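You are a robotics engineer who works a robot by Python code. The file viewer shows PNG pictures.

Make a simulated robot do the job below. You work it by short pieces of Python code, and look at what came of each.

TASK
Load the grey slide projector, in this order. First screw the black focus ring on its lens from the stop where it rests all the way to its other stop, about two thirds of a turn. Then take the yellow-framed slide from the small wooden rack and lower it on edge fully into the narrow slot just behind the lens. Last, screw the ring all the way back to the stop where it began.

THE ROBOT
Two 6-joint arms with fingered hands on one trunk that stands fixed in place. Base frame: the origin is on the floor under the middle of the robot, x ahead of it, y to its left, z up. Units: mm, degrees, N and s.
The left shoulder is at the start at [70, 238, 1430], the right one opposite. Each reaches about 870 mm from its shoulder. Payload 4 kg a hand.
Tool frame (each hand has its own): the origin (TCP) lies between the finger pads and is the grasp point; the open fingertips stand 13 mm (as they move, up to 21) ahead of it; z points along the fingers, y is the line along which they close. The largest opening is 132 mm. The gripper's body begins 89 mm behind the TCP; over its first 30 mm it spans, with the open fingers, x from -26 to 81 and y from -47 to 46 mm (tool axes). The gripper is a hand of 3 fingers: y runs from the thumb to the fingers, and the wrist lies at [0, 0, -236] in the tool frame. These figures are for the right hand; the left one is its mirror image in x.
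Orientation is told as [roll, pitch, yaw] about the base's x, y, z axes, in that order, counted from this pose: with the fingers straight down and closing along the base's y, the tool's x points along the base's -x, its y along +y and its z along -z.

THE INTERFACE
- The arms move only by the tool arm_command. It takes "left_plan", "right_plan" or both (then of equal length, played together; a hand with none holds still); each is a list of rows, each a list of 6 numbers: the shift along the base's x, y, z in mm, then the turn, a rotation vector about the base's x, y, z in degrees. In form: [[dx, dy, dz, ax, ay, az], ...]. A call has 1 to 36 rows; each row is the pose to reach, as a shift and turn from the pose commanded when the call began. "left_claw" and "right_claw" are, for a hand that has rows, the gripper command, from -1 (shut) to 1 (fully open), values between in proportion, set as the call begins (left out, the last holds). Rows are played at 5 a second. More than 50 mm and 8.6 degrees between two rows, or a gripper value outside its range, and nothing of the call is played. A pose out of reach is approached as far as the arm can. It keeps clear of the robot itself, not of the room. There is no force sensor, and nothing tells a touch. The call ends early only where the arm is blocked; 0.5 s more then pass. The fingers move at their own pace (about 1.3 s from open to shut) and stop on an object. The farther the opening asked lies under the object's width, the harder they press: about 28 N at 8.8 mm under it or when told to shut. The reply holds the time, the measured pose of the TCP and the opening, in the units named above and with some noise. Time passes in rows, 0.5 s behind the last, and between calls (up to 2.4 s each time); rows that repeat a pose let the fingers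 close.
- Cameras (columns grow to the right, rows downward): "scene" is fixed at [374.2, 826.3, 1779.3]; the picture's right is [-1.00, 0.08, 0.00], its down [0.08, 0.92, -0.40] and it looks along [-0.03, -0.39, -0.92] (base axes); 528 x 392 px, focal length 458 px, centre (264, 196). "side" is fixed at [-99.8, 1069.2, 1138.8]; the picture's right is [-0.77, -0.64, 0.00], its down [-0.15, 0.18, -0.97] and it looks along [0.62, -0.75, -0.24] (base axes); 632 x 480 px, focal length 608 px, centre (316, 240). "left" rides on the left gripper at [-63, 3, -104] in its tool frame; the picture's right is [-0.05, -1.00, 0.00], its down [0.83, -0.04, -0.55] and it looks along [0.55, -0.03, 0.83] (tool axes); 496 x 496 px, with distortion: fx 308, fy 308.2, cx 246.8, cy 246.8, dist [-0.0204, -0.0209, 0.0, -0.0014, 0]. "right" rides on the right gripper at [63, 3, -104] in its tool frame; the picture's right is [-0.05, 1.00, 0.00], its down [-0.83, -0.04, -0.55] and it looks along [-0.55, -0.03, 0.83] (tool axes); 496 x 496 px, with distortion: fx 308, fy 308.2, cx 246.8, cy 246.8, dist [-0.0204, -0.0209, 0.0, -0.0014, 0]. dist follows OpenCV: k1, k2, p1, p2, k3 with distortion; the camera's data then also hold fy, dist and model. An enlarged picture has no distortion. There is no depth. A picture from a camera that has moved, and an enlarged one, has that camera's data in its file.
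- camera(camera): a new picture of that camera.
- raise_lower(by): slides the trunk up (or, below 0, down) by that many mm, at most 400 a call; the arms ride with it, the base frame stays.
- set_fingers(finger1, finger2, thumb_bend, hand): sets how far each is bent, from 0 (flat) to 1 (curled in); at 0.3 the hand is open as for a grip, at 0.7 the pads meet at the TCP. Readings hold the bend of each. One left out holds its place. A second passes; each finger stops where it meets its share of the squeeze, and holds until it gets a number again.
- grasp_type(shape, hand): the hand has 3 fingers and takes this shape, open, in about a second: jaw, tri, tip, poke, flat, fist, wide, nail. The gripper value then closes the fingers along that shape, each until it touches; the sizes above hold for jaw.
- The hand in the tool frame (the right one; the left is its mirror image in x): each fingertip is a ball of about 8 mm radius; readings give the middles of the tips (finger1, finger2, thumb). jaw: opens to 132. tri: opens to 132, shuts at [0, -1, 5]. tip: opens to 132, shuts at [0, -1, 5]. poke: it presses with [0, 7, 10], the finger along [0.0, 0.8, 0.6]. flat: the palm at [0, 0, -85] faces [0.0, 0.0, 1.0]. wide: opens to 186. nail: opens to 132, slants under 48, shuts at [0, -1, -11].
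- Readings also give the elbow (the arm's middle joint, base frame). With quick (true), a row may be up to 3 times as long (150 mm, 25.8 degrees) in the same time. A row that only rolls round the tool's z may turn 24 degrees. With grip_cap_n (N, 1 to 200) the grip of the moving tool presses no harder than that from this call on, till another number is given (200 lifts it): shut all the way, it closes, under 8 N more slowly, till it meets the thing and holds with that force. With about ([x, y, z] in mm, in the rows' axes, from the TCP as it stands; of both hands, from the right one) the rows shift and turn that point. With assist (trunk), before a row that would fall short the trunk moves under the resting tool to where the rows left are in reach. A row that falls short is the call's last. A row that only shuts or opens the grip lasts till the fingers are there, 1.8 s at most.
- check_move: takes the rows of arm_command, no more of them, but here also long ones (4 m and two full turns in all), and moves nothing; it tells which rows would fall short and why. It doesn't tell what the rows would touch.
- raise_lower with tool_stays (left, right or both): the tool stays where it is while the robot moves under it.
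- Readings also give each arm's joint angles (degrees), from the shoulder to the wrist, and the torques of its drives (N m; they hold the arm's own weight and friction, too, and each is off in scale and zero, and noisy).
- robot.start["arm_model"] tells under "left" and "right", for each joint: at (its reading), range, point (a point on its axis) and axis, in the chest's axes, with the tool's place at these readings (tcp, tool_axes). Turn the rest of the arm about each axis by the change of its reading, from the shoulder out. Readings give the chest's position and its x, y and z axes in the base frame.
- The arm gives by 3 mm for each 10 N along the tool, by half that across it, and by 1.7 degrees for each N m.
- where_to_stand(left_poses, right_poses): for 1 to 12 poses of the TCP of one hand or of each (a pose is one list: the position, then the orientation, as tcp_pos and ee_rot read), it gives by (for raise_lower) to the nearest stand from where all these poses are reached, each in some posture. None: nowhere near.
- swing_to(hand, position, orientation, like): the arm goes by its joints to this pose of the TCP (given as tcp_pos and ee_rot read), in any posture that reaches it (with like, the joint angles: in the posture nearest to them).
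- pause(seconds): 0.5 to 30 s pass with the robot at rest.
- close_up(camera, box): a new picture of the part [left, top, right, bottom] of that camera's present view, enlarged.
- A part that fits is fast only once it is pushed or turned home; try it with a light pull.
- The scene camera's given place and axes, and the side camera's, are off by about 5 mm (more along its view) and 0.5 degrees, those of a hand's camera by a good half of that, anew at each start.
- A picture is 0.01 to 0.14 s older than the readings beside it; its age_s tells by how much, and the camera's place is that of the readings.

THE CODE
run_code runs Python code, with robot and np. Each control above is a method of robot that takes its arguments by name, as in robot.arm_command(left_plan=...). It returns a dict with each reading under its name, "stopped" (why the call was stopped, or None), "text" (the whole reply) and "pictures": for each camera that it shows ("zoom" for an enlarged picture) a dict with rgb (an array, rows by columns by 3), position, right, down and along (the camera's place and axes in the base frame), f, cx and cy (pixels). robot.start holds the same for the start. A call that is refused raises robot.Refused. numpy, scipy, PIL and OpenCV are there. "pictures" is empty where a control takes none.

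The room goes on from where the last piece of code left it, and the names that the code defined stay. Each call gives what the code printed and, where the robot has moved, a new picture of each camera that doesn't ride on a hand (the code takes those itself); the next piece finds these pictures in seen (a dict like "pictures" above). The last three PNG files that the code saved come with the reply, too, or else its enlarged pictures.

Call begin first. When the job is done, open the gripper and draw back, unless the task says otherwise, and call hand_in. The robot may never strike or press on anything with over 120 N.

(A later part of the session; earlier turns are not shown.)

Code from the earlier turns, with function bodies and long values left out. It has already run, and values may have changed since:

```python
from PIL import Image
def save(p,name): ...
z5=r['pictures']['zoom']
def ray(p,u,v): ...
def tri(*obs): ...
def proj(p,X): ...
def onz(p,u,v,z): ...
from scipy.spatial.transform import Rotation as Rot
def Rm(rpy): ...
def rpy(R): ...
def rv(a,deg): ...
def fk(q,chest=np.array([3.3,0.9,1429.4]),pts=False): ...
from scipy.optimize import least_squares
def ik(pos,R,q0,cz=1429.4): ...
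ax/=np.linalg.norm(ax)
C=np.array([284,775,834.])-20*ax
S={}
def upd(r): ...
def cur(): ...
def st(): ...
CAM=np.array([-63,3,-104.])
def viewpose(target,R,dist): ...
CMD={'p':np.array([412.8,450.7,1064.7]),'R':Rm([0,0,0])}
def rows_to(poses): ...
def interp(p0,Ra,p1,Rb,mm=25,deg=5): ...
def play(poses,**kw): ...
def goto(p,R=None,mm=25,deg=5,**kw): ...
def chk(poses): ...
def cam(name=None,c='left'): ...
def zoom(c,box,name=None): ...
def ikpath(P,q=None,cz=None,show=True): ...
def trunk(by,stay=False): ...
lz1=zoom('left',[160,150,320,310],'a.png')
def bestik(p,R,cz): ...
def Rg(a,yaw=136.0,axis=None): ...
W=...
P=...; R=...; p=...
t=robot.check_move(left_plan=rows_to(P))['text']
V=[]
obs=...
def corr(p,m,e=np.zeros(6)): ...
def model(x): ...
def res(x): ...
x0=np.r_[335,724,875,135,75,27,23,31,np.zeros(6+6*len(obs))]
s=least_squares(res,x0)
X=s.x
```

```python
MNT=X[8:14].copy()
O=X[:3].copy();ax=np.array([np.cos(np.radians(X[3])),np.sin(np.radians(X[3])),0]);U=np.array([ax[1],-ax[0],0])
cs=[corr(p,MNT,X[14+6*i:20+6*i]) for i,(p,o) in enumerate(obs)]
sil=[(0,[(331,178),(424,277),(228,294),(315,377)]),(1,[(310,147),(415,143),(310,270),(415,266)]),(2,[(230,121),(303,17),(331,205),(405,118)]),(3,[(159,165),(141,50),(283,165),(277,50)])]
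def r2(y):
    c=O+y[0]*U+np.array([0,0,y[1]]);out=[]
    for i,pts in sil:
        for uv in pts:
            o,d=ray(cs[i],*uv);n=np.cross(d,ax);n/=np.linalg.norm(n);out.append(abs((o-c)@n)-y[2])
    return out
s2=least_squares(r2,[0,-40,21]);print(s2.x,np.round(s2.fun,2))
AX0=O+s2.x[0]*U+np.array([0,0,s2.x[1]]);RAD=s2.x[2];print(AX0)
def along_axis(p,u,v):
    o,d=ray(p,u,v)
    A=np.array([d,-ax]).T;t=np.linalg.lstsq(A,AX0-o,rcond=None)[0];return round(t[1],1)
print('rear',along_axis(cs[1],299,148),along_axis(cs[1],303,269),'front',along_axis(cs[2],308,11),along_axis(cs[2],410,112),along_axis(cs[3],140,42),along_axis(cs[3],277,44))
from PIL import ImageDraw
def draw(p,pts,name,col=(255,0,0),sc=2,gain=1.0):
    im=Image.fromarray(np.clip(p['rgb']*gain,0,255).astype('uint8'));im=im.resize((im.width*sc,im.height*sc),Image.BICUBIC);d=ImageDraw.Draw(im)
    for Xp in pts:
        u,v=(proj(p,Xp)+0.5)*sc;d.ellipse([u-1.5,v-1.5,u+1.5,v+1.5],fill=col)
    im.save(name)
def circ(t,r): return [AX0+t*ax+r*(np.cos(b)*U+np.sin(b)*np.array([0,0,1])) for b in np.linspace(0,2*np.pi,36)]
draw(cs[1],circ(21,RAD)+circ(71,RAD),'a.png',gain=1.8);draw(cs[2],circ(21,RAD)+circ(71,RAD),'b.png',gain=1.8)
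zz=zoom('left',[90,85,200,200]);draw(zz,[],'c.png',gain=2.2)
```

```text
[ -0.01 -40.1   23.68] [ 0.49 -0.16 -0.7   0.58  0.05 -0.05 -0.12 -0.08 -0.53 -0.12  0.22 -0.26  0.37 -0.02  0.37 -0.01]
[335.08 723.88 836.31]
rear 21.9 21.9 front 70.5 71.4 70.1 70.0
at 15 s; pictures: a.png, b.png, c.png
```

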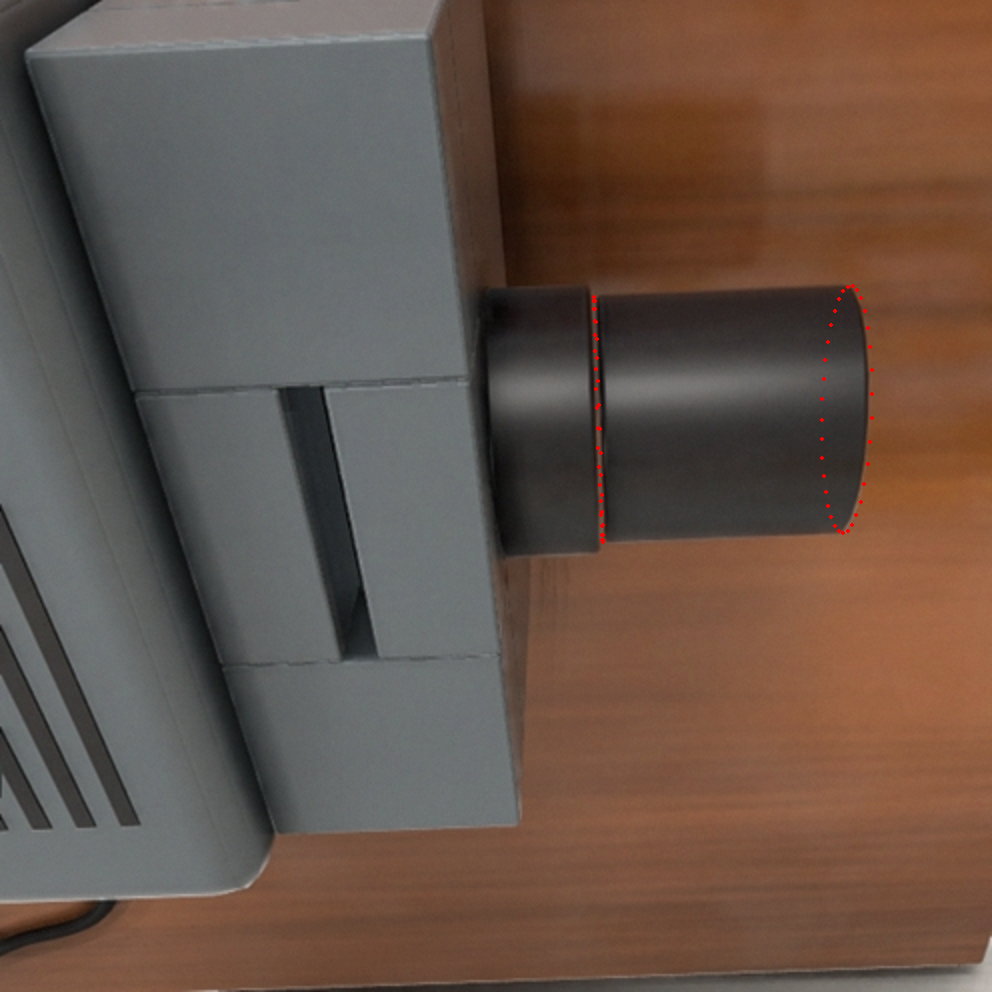

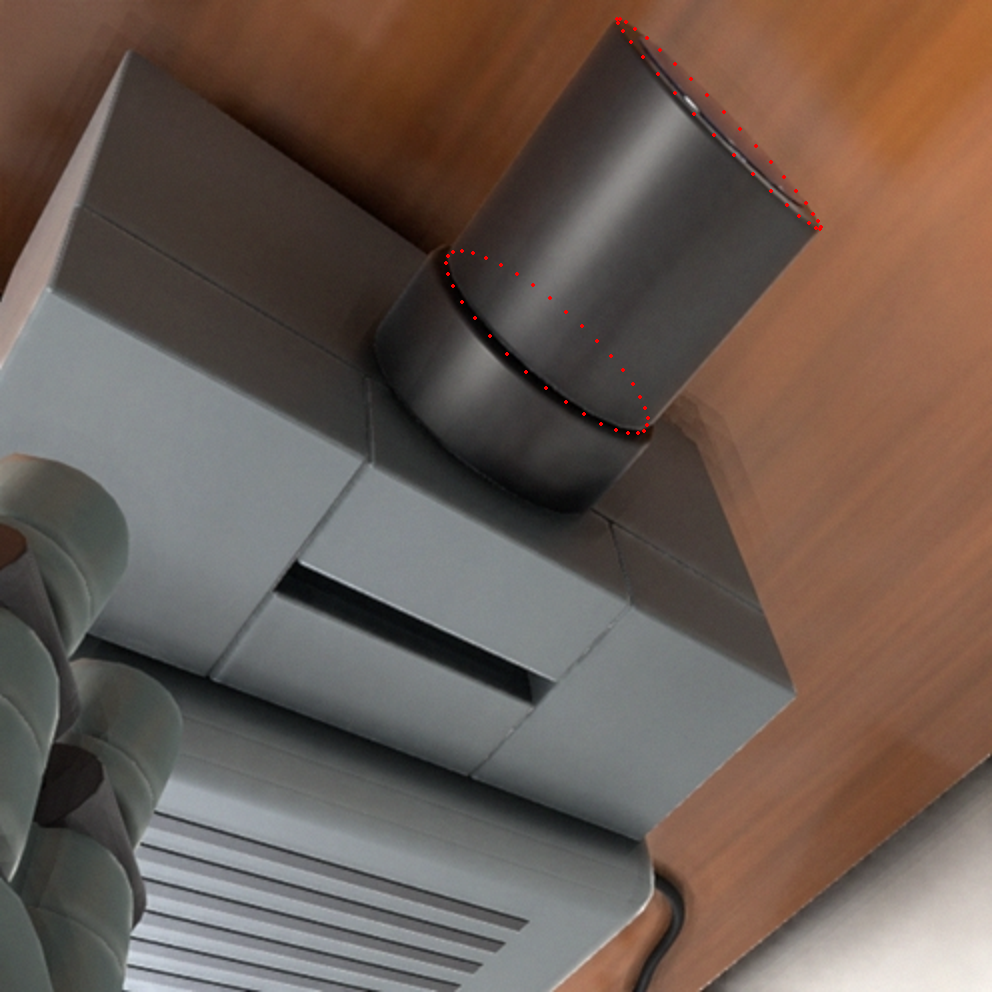

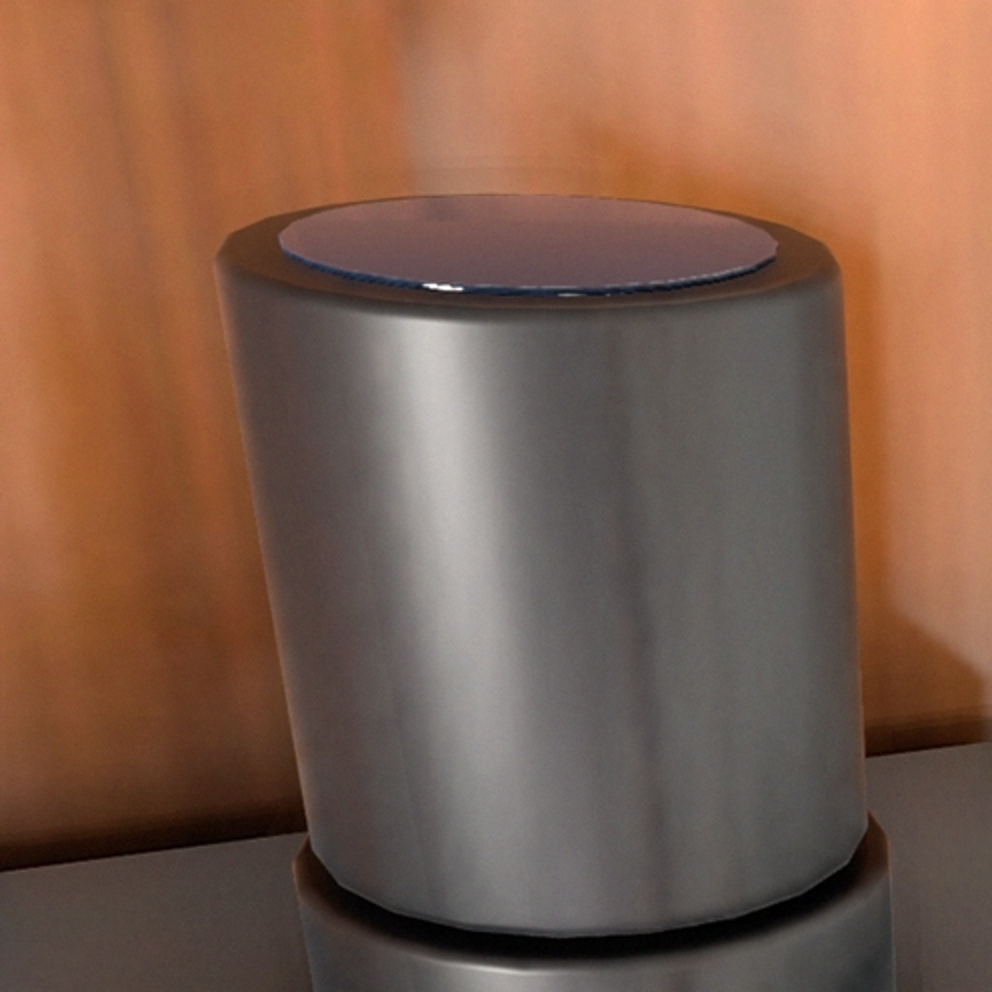

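```python
def claw(w): return float(np.clip(2*w/132-1,-1,1))
def grip(w,n=2,cap=None):
    kw={} if cap is None else dict(grip_cap_n=cap)
    upd(robot.arm_command(left_plan=[[0]*6]*n,left_claw=claw(w),**kw));print('w',S['left_width'],S['left_fingertips'],S['left_bend'])
grip(47,6)
sd=zoom('side',[130,130,330,340],'a.png')
grip(3,6)
sd2=zoom('side',[130,130,330,340],'b.png');lh=cam('c.png')
grip(80,6)
```

```text
w 47.5 [[-11.5, 30.7, 5.9], [12.3, 30.8, 5.4], [0.5, -33.3, 3.7]] [0.56, 0.56, 0.56]
w 3.5 [[-12.2, 8.9, 5.2], [12.6, 8.8, 5.0], [0.2, -10.4, 4.5]] [0.69, 0.69, 0.69]
w 78.4 [[-12.3, 48.4, 4.2], [11.6, 48.4, 5.2], [0.1, -49.6, 3.9]] [0.46, 0.46, 0.47]
at 23 s; pictures: scene, side, a.png, b.png, c.png
```

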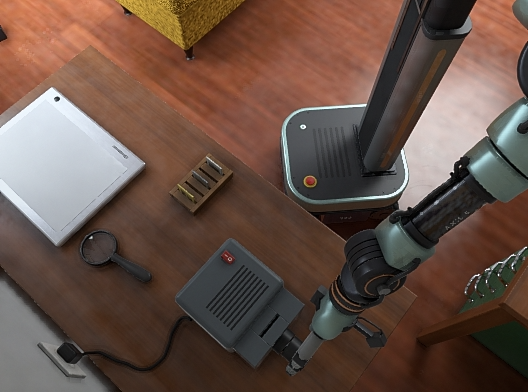

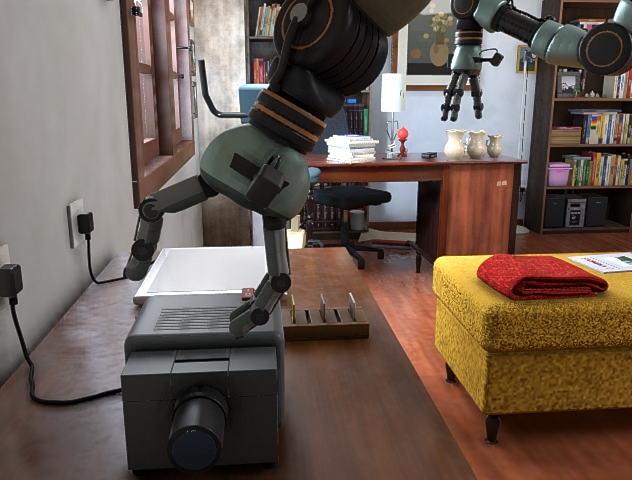

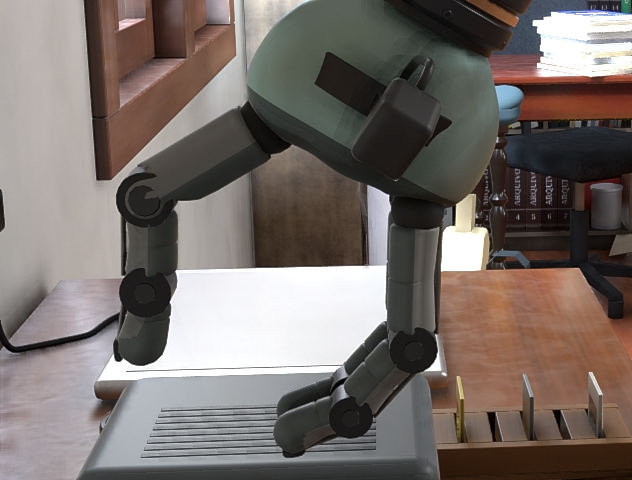

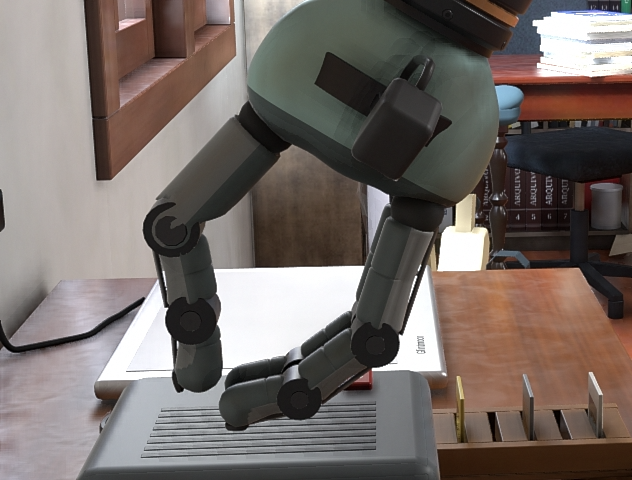

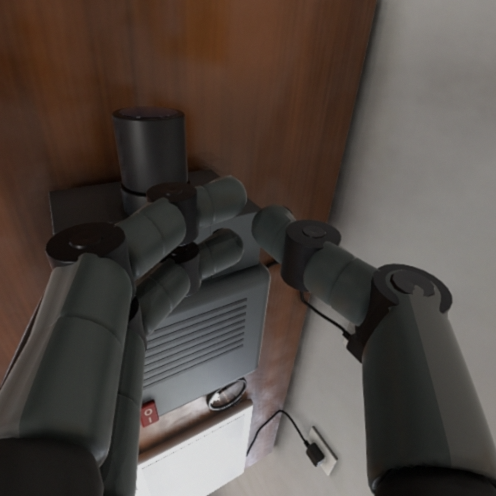

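```python
AX0=np.array([335.1,723.9,835.5])
OFF=np.array([0,-1,4.])
def gp(a,t=47.):
    R=rv(ax,a)@Rm([0,0,135.]);return AX0+t*ax-R@OFF,R
for cz in (1335,1345,1355):
    print(cz);_=ikpath([gp(a) for a in (-10,-15,-20,-30,-40,-50,-60,-70)],q=[-16,68,0,53,81,-54,-170],cz=cz)
grip(100,3)
p,R=gp(-30)
goto(p+[0,0,140],R);st()
trunk(-95)
g0=cam('a.png');draw(corr(g0,MNT),circ(22,RAD)+circ(70,RAD),'a.png',gain=1.5)
zoom('side',[100,260,320,480],'b.png');
```

```text
1335
[301. 756. 839.] [ -17.5   68.6    0.    55.    80.9  -53.8 -170.6] 0.0
[300. 756. 839.] [ -28.7   72.9    0.    61.5   85.5  -42.5 -164.9] 0.0
[300. 755. 839.] [ -39.2   77.2    0.    66.7   87.2  -30.7 -157.8] 0.0
[300. 755. 838.] [ -56.4   84.6    0.    74.    56.2  -10.6 -114. ] 0.0
[300. 755. 838.] [-56.7  79.9   0.   77.8  -8.2 -15.  -54.9] 0.0
[299. 755. 837.] [-50.9  70.1   0.   78.3 -31.2 -22.2 -44.4] 0.0
[299. 754. 837.] [-44.8  60.3   0.   75.5 -52.4 -27.6 -36. ] 0.0
[299. 754. 836.] [-38.1  51.4   0.   69.4 -74.3 -32.8 -25.2] 0.0
1345
[301. 756. 839.] [ -14.5   66.2    0.    52.9   78.2  -54.4 -172. ] 0.1
[300. 756. 839.] [ -24.9   69.8    0.    59.5   82.   -44.1 -166.3] 0.0
[300. 755. 839.] [ -34.    73.1    0.    64.8   82.7  -33.5 -159.4] 0.0
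[300. 755. 838.] [ -46.9   76.9    0.    72.2   61.9  -16.3 -130.3] 0.0
[300. 755. 838.] [-49.8  73.9   0.   75.8   4.  -14.4 -75.1] 0.0
[299. 755. 837.] [-46.8  66.2   0.   76.2 -30.3 -20.2 -50.4] 0.0
[299. 754. 837.] [-41.8  57.6   0.   73.1 -55.1 -25.7 -36.6] 0.0
[299. 754. 836.] [-35.5  49.4   0.   66.5 -78.5 -31.5 -23.5] 0.0
1355
[301. 756. 839.] [ -12.8   64.4    0.    51.8   75.6  -54.2 -172. ] 2.3
[300. 756. 839.] [ -21.5   67.1    0.    57.4   79.2  -45.2 -167.9] 0.0
[300. 755. 839.] [ -29.9   69.7    0.    62.8   79.4  -35.4 -161.2] 0.0
[300. 755. 838.] [ -41.4   72.3    0.    70.2   62.5  -19.1 -137.2] 0.0
[300. 755. 838.] [-45.   69.5   0.   73.8  11.7 -14.3 -88.6] 0.0
[299. 755. 837.] [-43.3  62.9   0.   73.9 -29.8 -18.5 -55.1] 0.0
[299. 754. 837.] [-39.   55.1   0.   70.6 -58.3 -24.  -36.5] 0.0
[299. 754. 836.] [-33.   47.5   0.   63.5 -83.  -30.4 -21.2] 0.0
w 99.6 [[-12.6, 57.8, 4.9], [12.3, 58.6, 5.5], [0.4, -58.7, 2.9]] [0.4, 0.4, 0.4]
t 25.4 pos [298.7, 753.5, 979.9] rot [-30.0, 0.2, 135.2] w 99.6 q [-48.9, 78.0, 0.0, 73.1, 58.8, -14.8, -125.1] cz 1489.5 stop None
t 27.1 pos [298.7, 753.8, 883.4] rot [-30.0, 0.1, 135.1] w 99.6 q [-47.9, 77.2, 0.0, 72.7, 59.4, -15.4, -126.9] cz 1395.9 stop None
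at 27 s; pictures: scene, side, a.png, b.png
```

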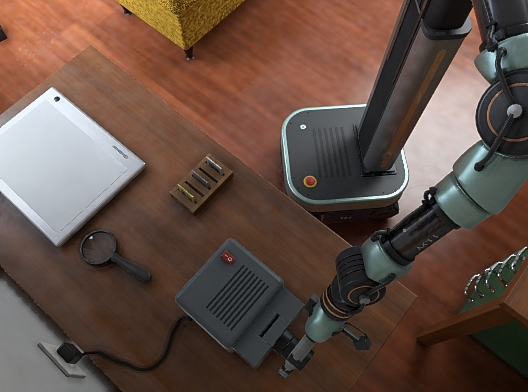

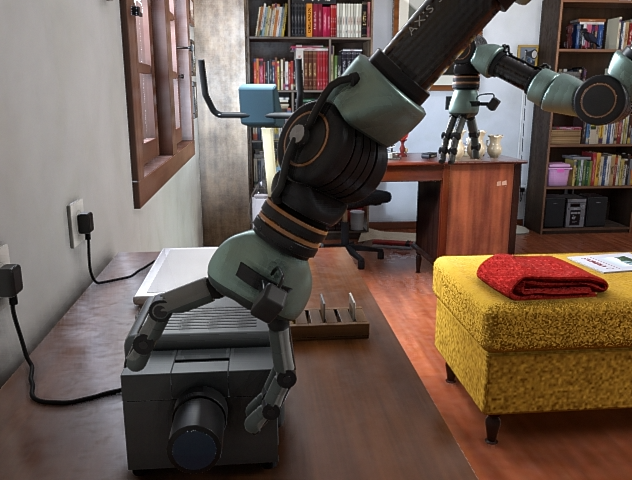

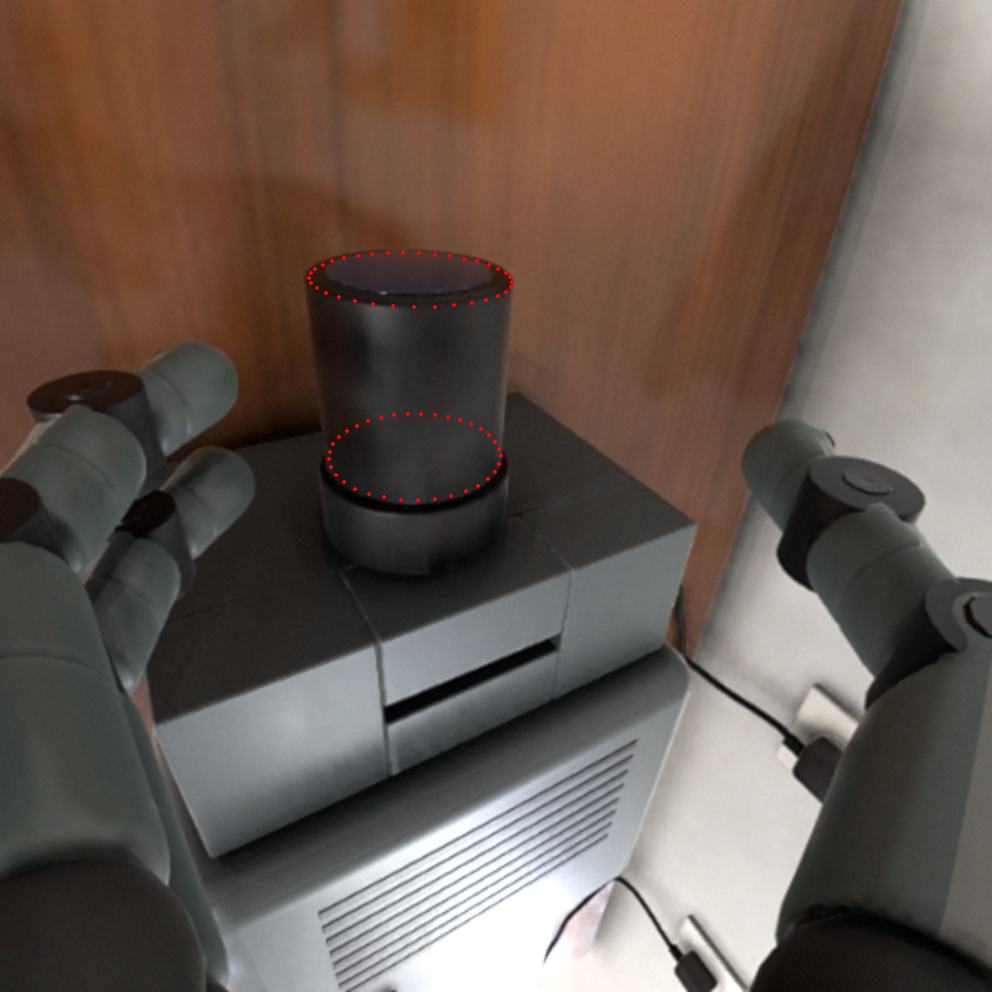

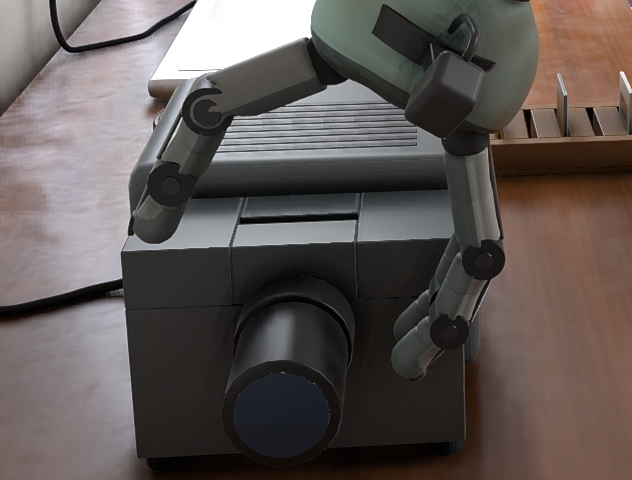

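```python
trunk(-45)
print(CMD['p'],gp(-30)[0])
goto(*gp(-30));grip(68,4)
def arc(a0,a1,t0=47.,t1=None,step=4,**kw):
    t1=t0 if t1 is None else t1
    n=int(max(1,np.ceil(abs(a1-a0)/step)))
    return play([gp(a0+(a1-a0)*i/n,t0+(t1-t0)*i/n) for i in range(1,n+1)],**kw)
arc(-30,-15);robot.pause(seconds=0.5);st()
g15=cam();draw(corr(g15,MNT),circ(22,RAD)+circ(70,RAD),'a.png',gain=1.5)
arc(-15,-62);robot.pause(seconds=0.5);st()
g62=cam();draw(corr(g62,MNT),circ(22,RAD)+circ(70,RAD),'b.png',gain=1.5)
zoom('side',[110,300,350,480],'c.png');
```

```text
t 28.2 pos [297.6, 753.5, 838.9] rot [-30.0, 0.1, 135.1] w 99.6 q [-48.9, 77.9, 0.0, 73.1, 58.9, -14.9, -125.3] cz 1348.3 stop None
[299.84 755.1  838.46] [299.84 755.1  838.46]
w 67.5 [[-11.5, 40.8, 4.3], [11.5, 41.4, 5.2], [-0.2, -43.7, 4.3]] [0.5, 0.5, 0.5]
t 31.5 pos [297.4, 753.8, 838.8] rot [-14.9, 0.1, 135.2] w 67.6 q [-27.6, 70.9, 0.0, 61.0, 83.5, -42.2, -165.0] cz 1350.0 stop None
t 34.8 pos [298.0, 753.3, 837.4] rot [-61.9, -0.2, 135.0] w 67.6 q [-41.0, 55.6, 0.0, 72.8, -59.7, -27.5, -34.3] cz 1349.5 stop None
at 35 s; pictures: scene, side, a.png, b.png, c.png
```

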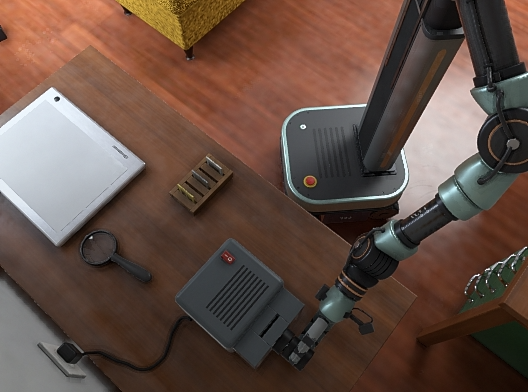

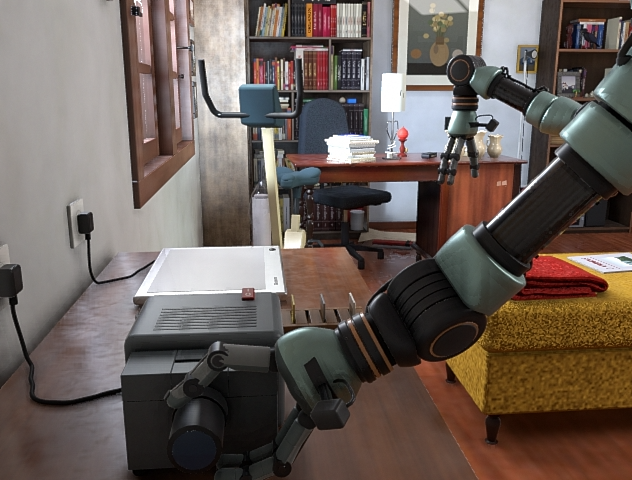

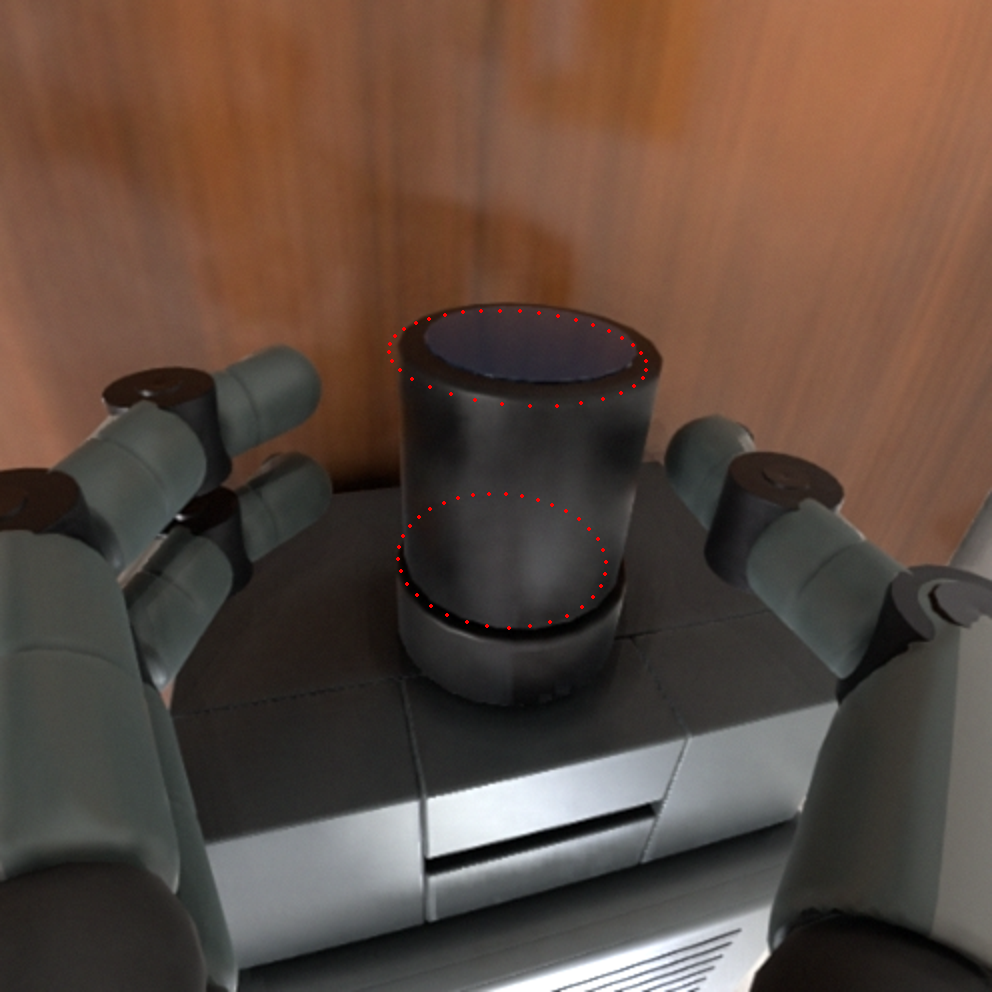

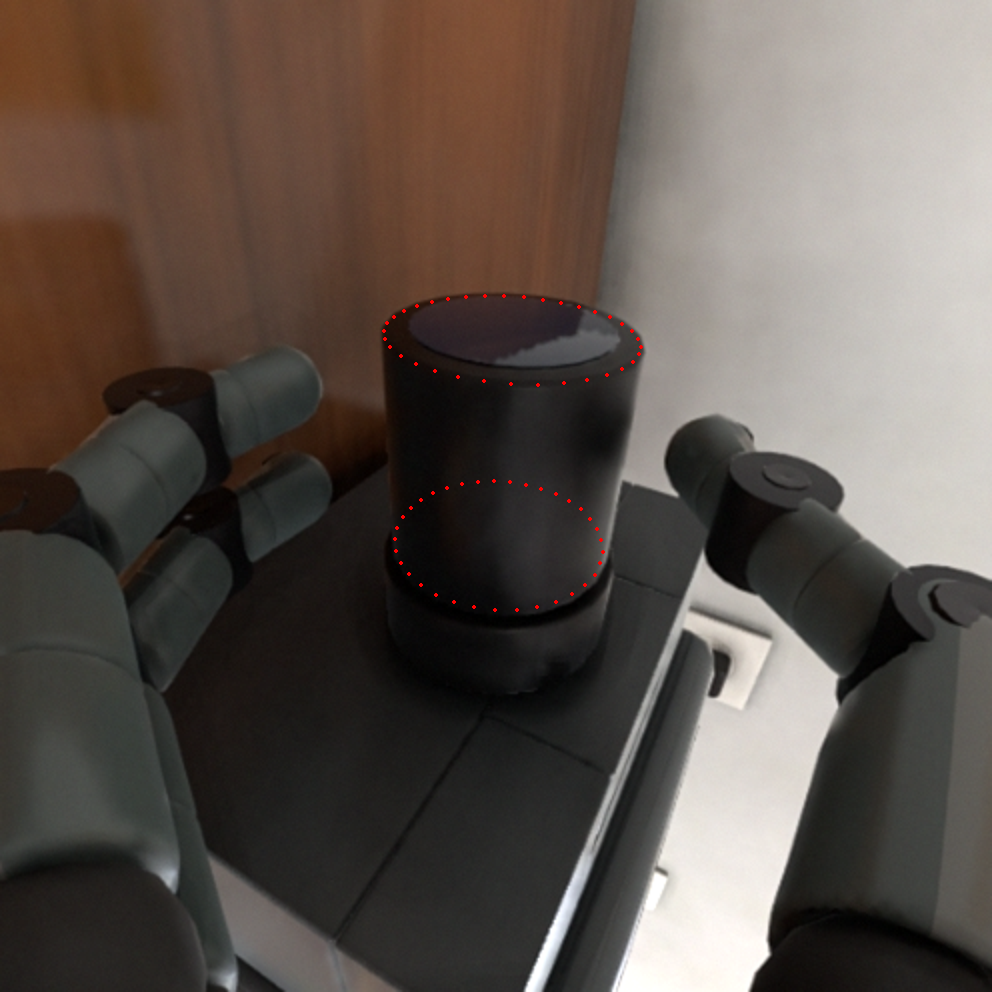

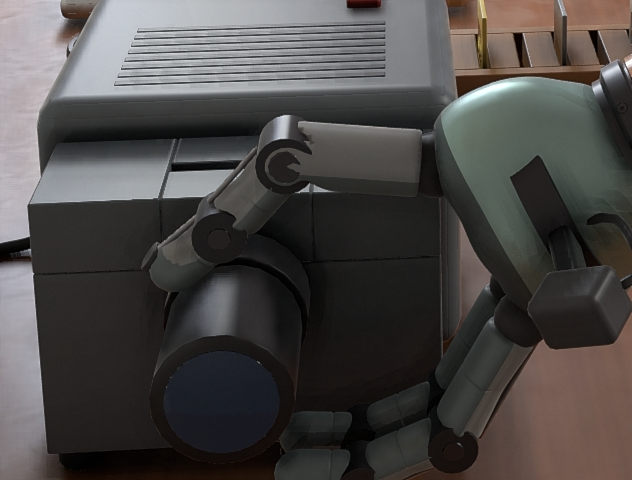

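```python
# nominal camera in tool frame
def toolcam(p):
    q=dict(p);q['position']=CAM.copy()
    a=np.array([.555,-.0296,.8314]);r_=np.array([-.0526,-.9986,0]);a/=np.linalg.norm(a);r_-=a*(a@r_);r_/=np.linalg.norm(r_)
    q['along']=a;q['right']=r_;q['down']=np.cross(a,r_);return q
p,R=cur();print('cam in tool',R.T@(g62['position']-p),R.T@g62['right'],R.T@g62['down'],R.T@g62['along'])
tc=corr(toolcam(g62),MNT)
for t in S['left_fingertips']: print(t,(proj(tc,t)+.5)*2)
zf=zoom('left',[110,140,400,330]);tz=corr(toolcam(zf),MNT)
draw(tz,[np.array(t)+8*(np.cos(b)*tz['right']+np.sin(b)*tz['down']) for t in [[-12,41.3,5],[12,41.3,5],[0,-43,4]] for b in np.linspace(0,6.28,24)],'a.png',gain=1.8)
def ringfit(p,pts):
    tcam=corr(toolcam(p),MNT)
    def f(c):
        out=[]
        for u,v in pts:
            o,d=ray(tcam,u/2-.5,v/2-.5);Xp=o+d*(c[0]-o[0])/d[0]
            # image distance to circle
            cc=np.array([proj(tcam,c+RAD*np.array([0,np.cos(b),np.sin(b)])) for b in np.linspace(0,2*np.pi,720)])
            out.append(np.min(np.linalg.norm(cc-[u/2-.5,v/2-.5],axis=1))*np.sign(np.linalg.norm(Xp-c)-RAD))
        return out
    s=least_squares(f,[-23,-3,4.],diff_step=None,x_scale=1,method='trf',jac='3-point');return s.x,np.round(s.fun,1)
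print(ringfit(g15,[(399,345),(662,366),(510,303),(540,403),(430,315),(620,326)]))
print(ringfit(g62,[(382,332),(645,351),(500,292),(530,385),(420,303),(600,311)]))
```

```text
cam in tool [ -62.03    4.94 -105.18] [-0.05 -1.    0.  ] [ 0.83 -0.04 -0.56] [ 0.56 -0.03  0.83]
[-12.0, 41.2, 5.0] [280.59 386.42]
[11.5, 41.4, 5.2] [295.32 487.84]
[-0.2, -43.7, 4.3] [701.79 459.24]
(array([-23.47,  -5.91,   2.41]), array([-0.6, -0.1,  1.2,  0.8,  0.4, -0.5]))
(array([-25.28,  -2.94,   4.21]), array([-0.1, -0. ,  0.9,  0.3, -0.4, -0.2]))
at 35 s; pictures: a.png
```

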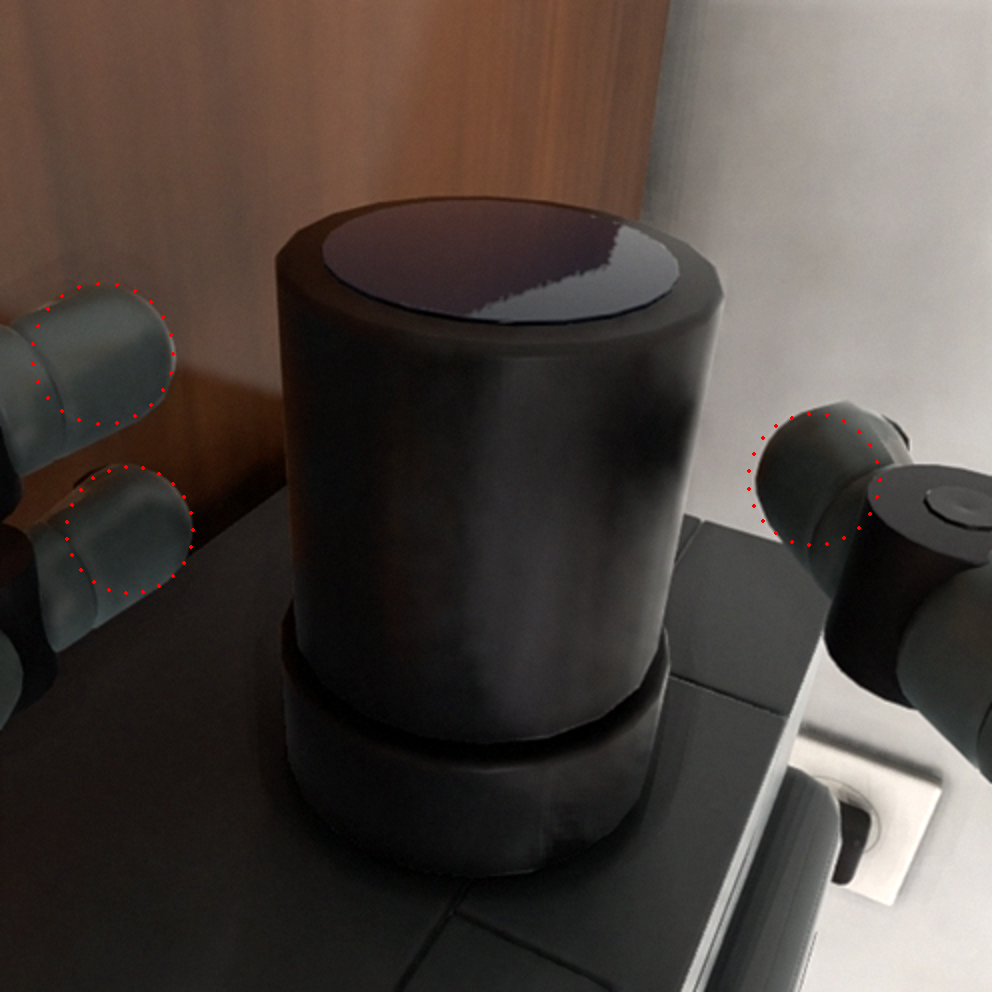

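```python
Z=np.array([0,0,1.])
def gp(a,t=47.):
    R=rv(ax,a)@Rm([0,0,135.])
    s=np.clip((a+62)/47,0,1)
    return AX0+t*ax-R@OFF+(1.6+2.2*s)*U+(1.8+0.8*s)*Z,R
goto(*gp(-64,48))
def look(name,gain=1.8):
    z=zoom('left',[130,120,370,360]);draw(z,[],name,gain=gain);return z
SB=[110,330,290,480]
base_side=zoom('side',SB)
h0=look('a.png')
grip(0,8,cap=10);st();print(S['left_joint torques'])
h1=look('b.png')
arc(-64,-44,48,48.3,step=2.5);st();print(S['left_joint torques'],S['left_fingertips'])
h2=look('c.png')
```

```text
w 43.8 [[-11.3, 31.1, 5.4], [11.8, 31.1, 5.0], [0.6, -28.6, 4.0]] [0.56, 0.56, 0.57]
t 38.3 pos [298.5, 754.3, 838.4] rot [-63.9, 0.1, 134.9] w 43.8 q [-39.9, 54.4, 0.0, 71.5, -64.3, -28.4, -31.3] cz 1349.4 stop None
[-0.31, 10.57, 1.35, -0.54, -0.3, -0.77, 0.12]
t 40.2 pos [299.1, 754.0, 839.9] rot [-44.1, 0.2, 135.0] w 43.9 q [-49.8, 71.5, 0.0, 76.8, -15.0, -17.0, -58.7] cz 1349.3 stop None
[0.67, 10.39, 1.51, -2.99, -0.17, -0.62, 0.11] [[-11.3, 31.1, 5.4], [11.8, 31.1, 5.0], [0.6, -28.6, 4.0]]
at 40 s; pictures: scene, side, a.png, b.png, c.png
```

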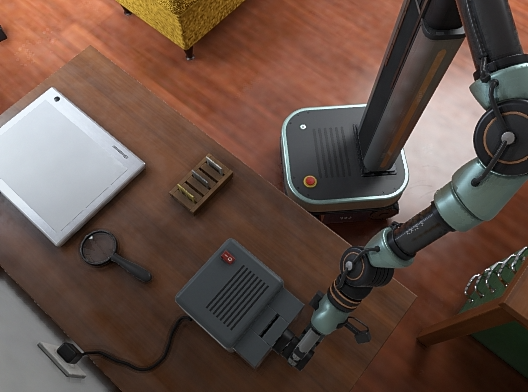

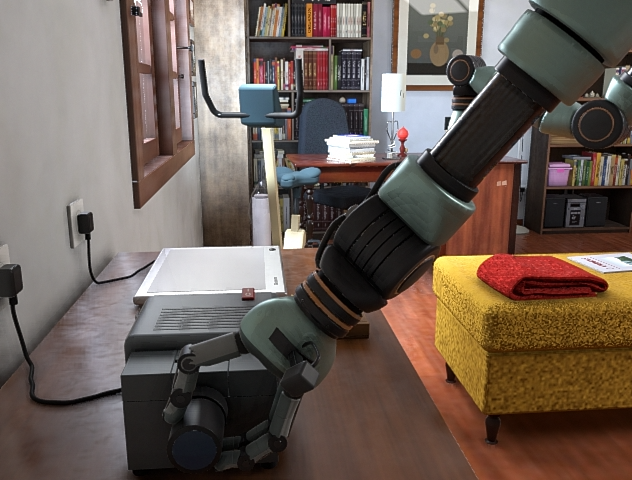

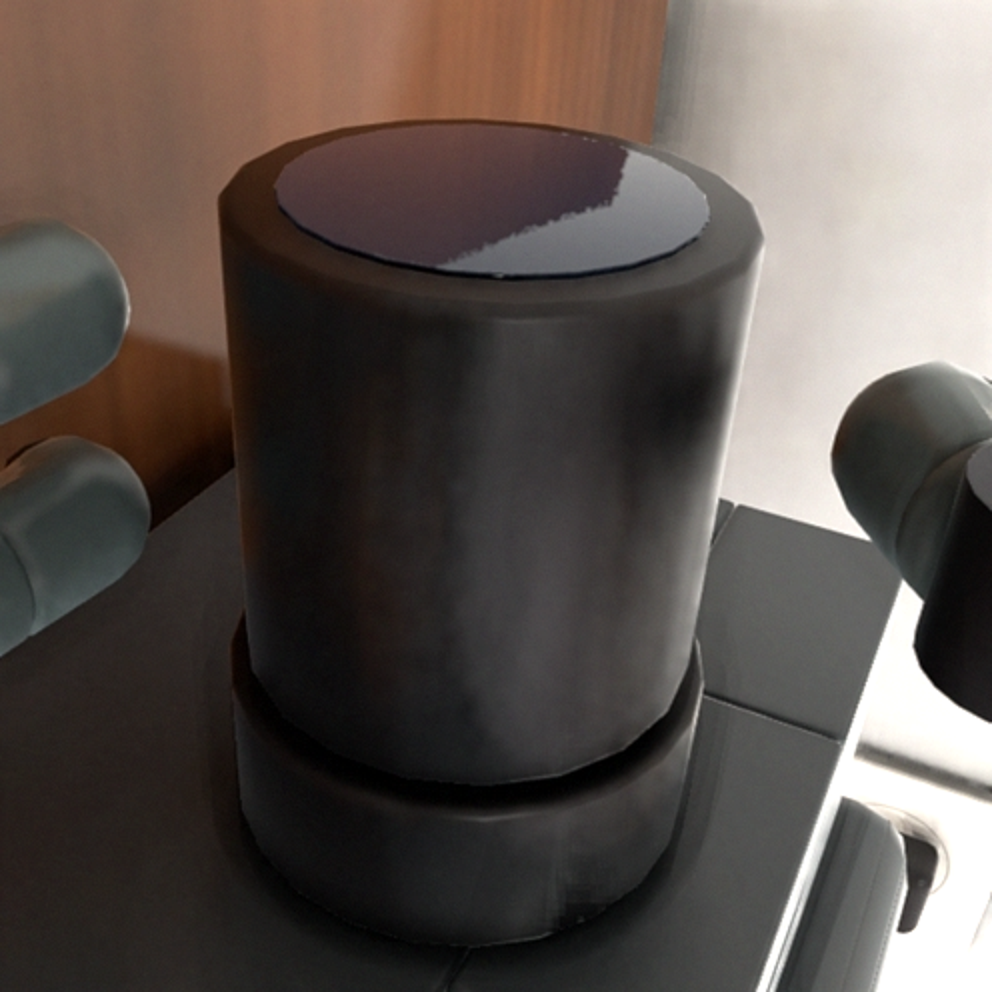

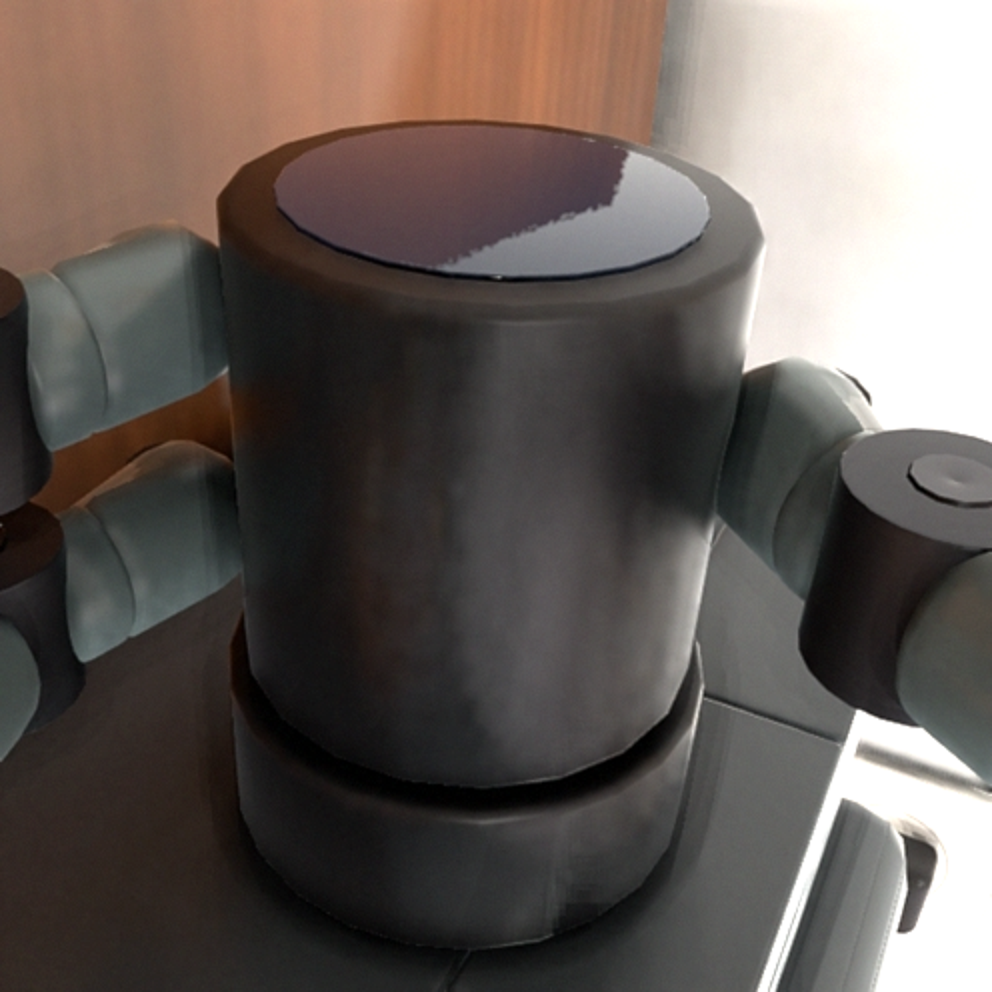

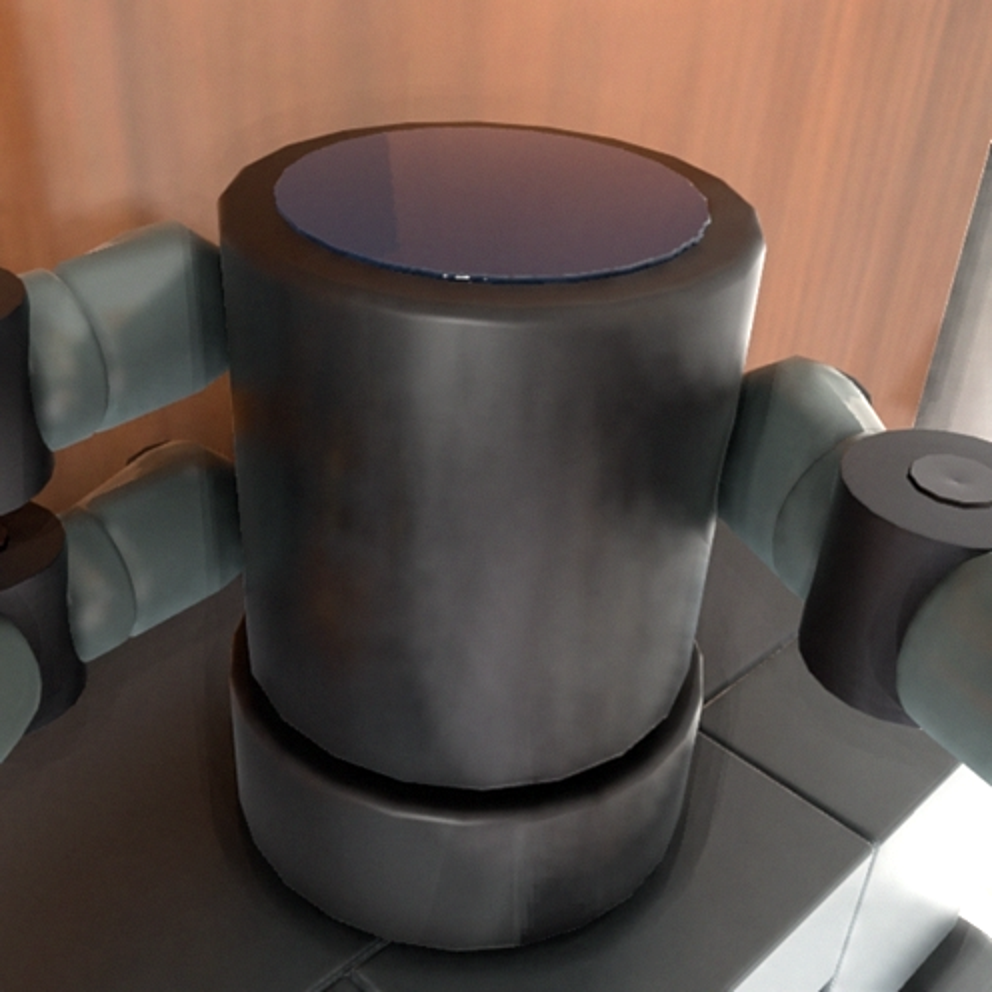

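```python
from scipy.ndimage import map_coordinates,gaussian_filter,gaussian_filter1d
def unwrap(p,c,e1,e2,rs,bs):
    Xs=np.array(c)+rs[:,None,None]*(np.cos(bs)[None,:,None]*e1+np.sin(bs)[None,:,None]*e2)
    d=Xs-p['position'];zc=d@p['along'];u=p['cx']+p['f']*(d@p['right'])/zc;v=p['cy']+p['f']*(d@p['down'])/zc
    return np.stack([map_coordinates(p['rgb'][...,k].astype(float),[v,u],order=1,mode='nearest') for k in range(3)],-1)
sz=zoom('side',[155,400,235,480]);draw(sz,[],'a.png',gain=2.0,sc=2)
def side_c(p,u,v,t=70):
    o,d=ray(p,u,v);return o+d*(((AX0+t*ax)-o)@ax)/(d@ax)
SC=side_c(z5,291,347);print(SC)
bs=np.radians(np.arange(0,360,0.5));rs=np.arange(15,28,0.05)
im=np.vstack([unwrap(p,SC,U,Z,rs,bs) for p in (z5,sz)])
Image.fromarray(np.clip(im*2.2,0,255).astype('uint8')).resize((1440,1040)).save('b.png')
```

```text
[283.71 771.5  833.39]
at 40 s; pictures: a.png, b.png
```

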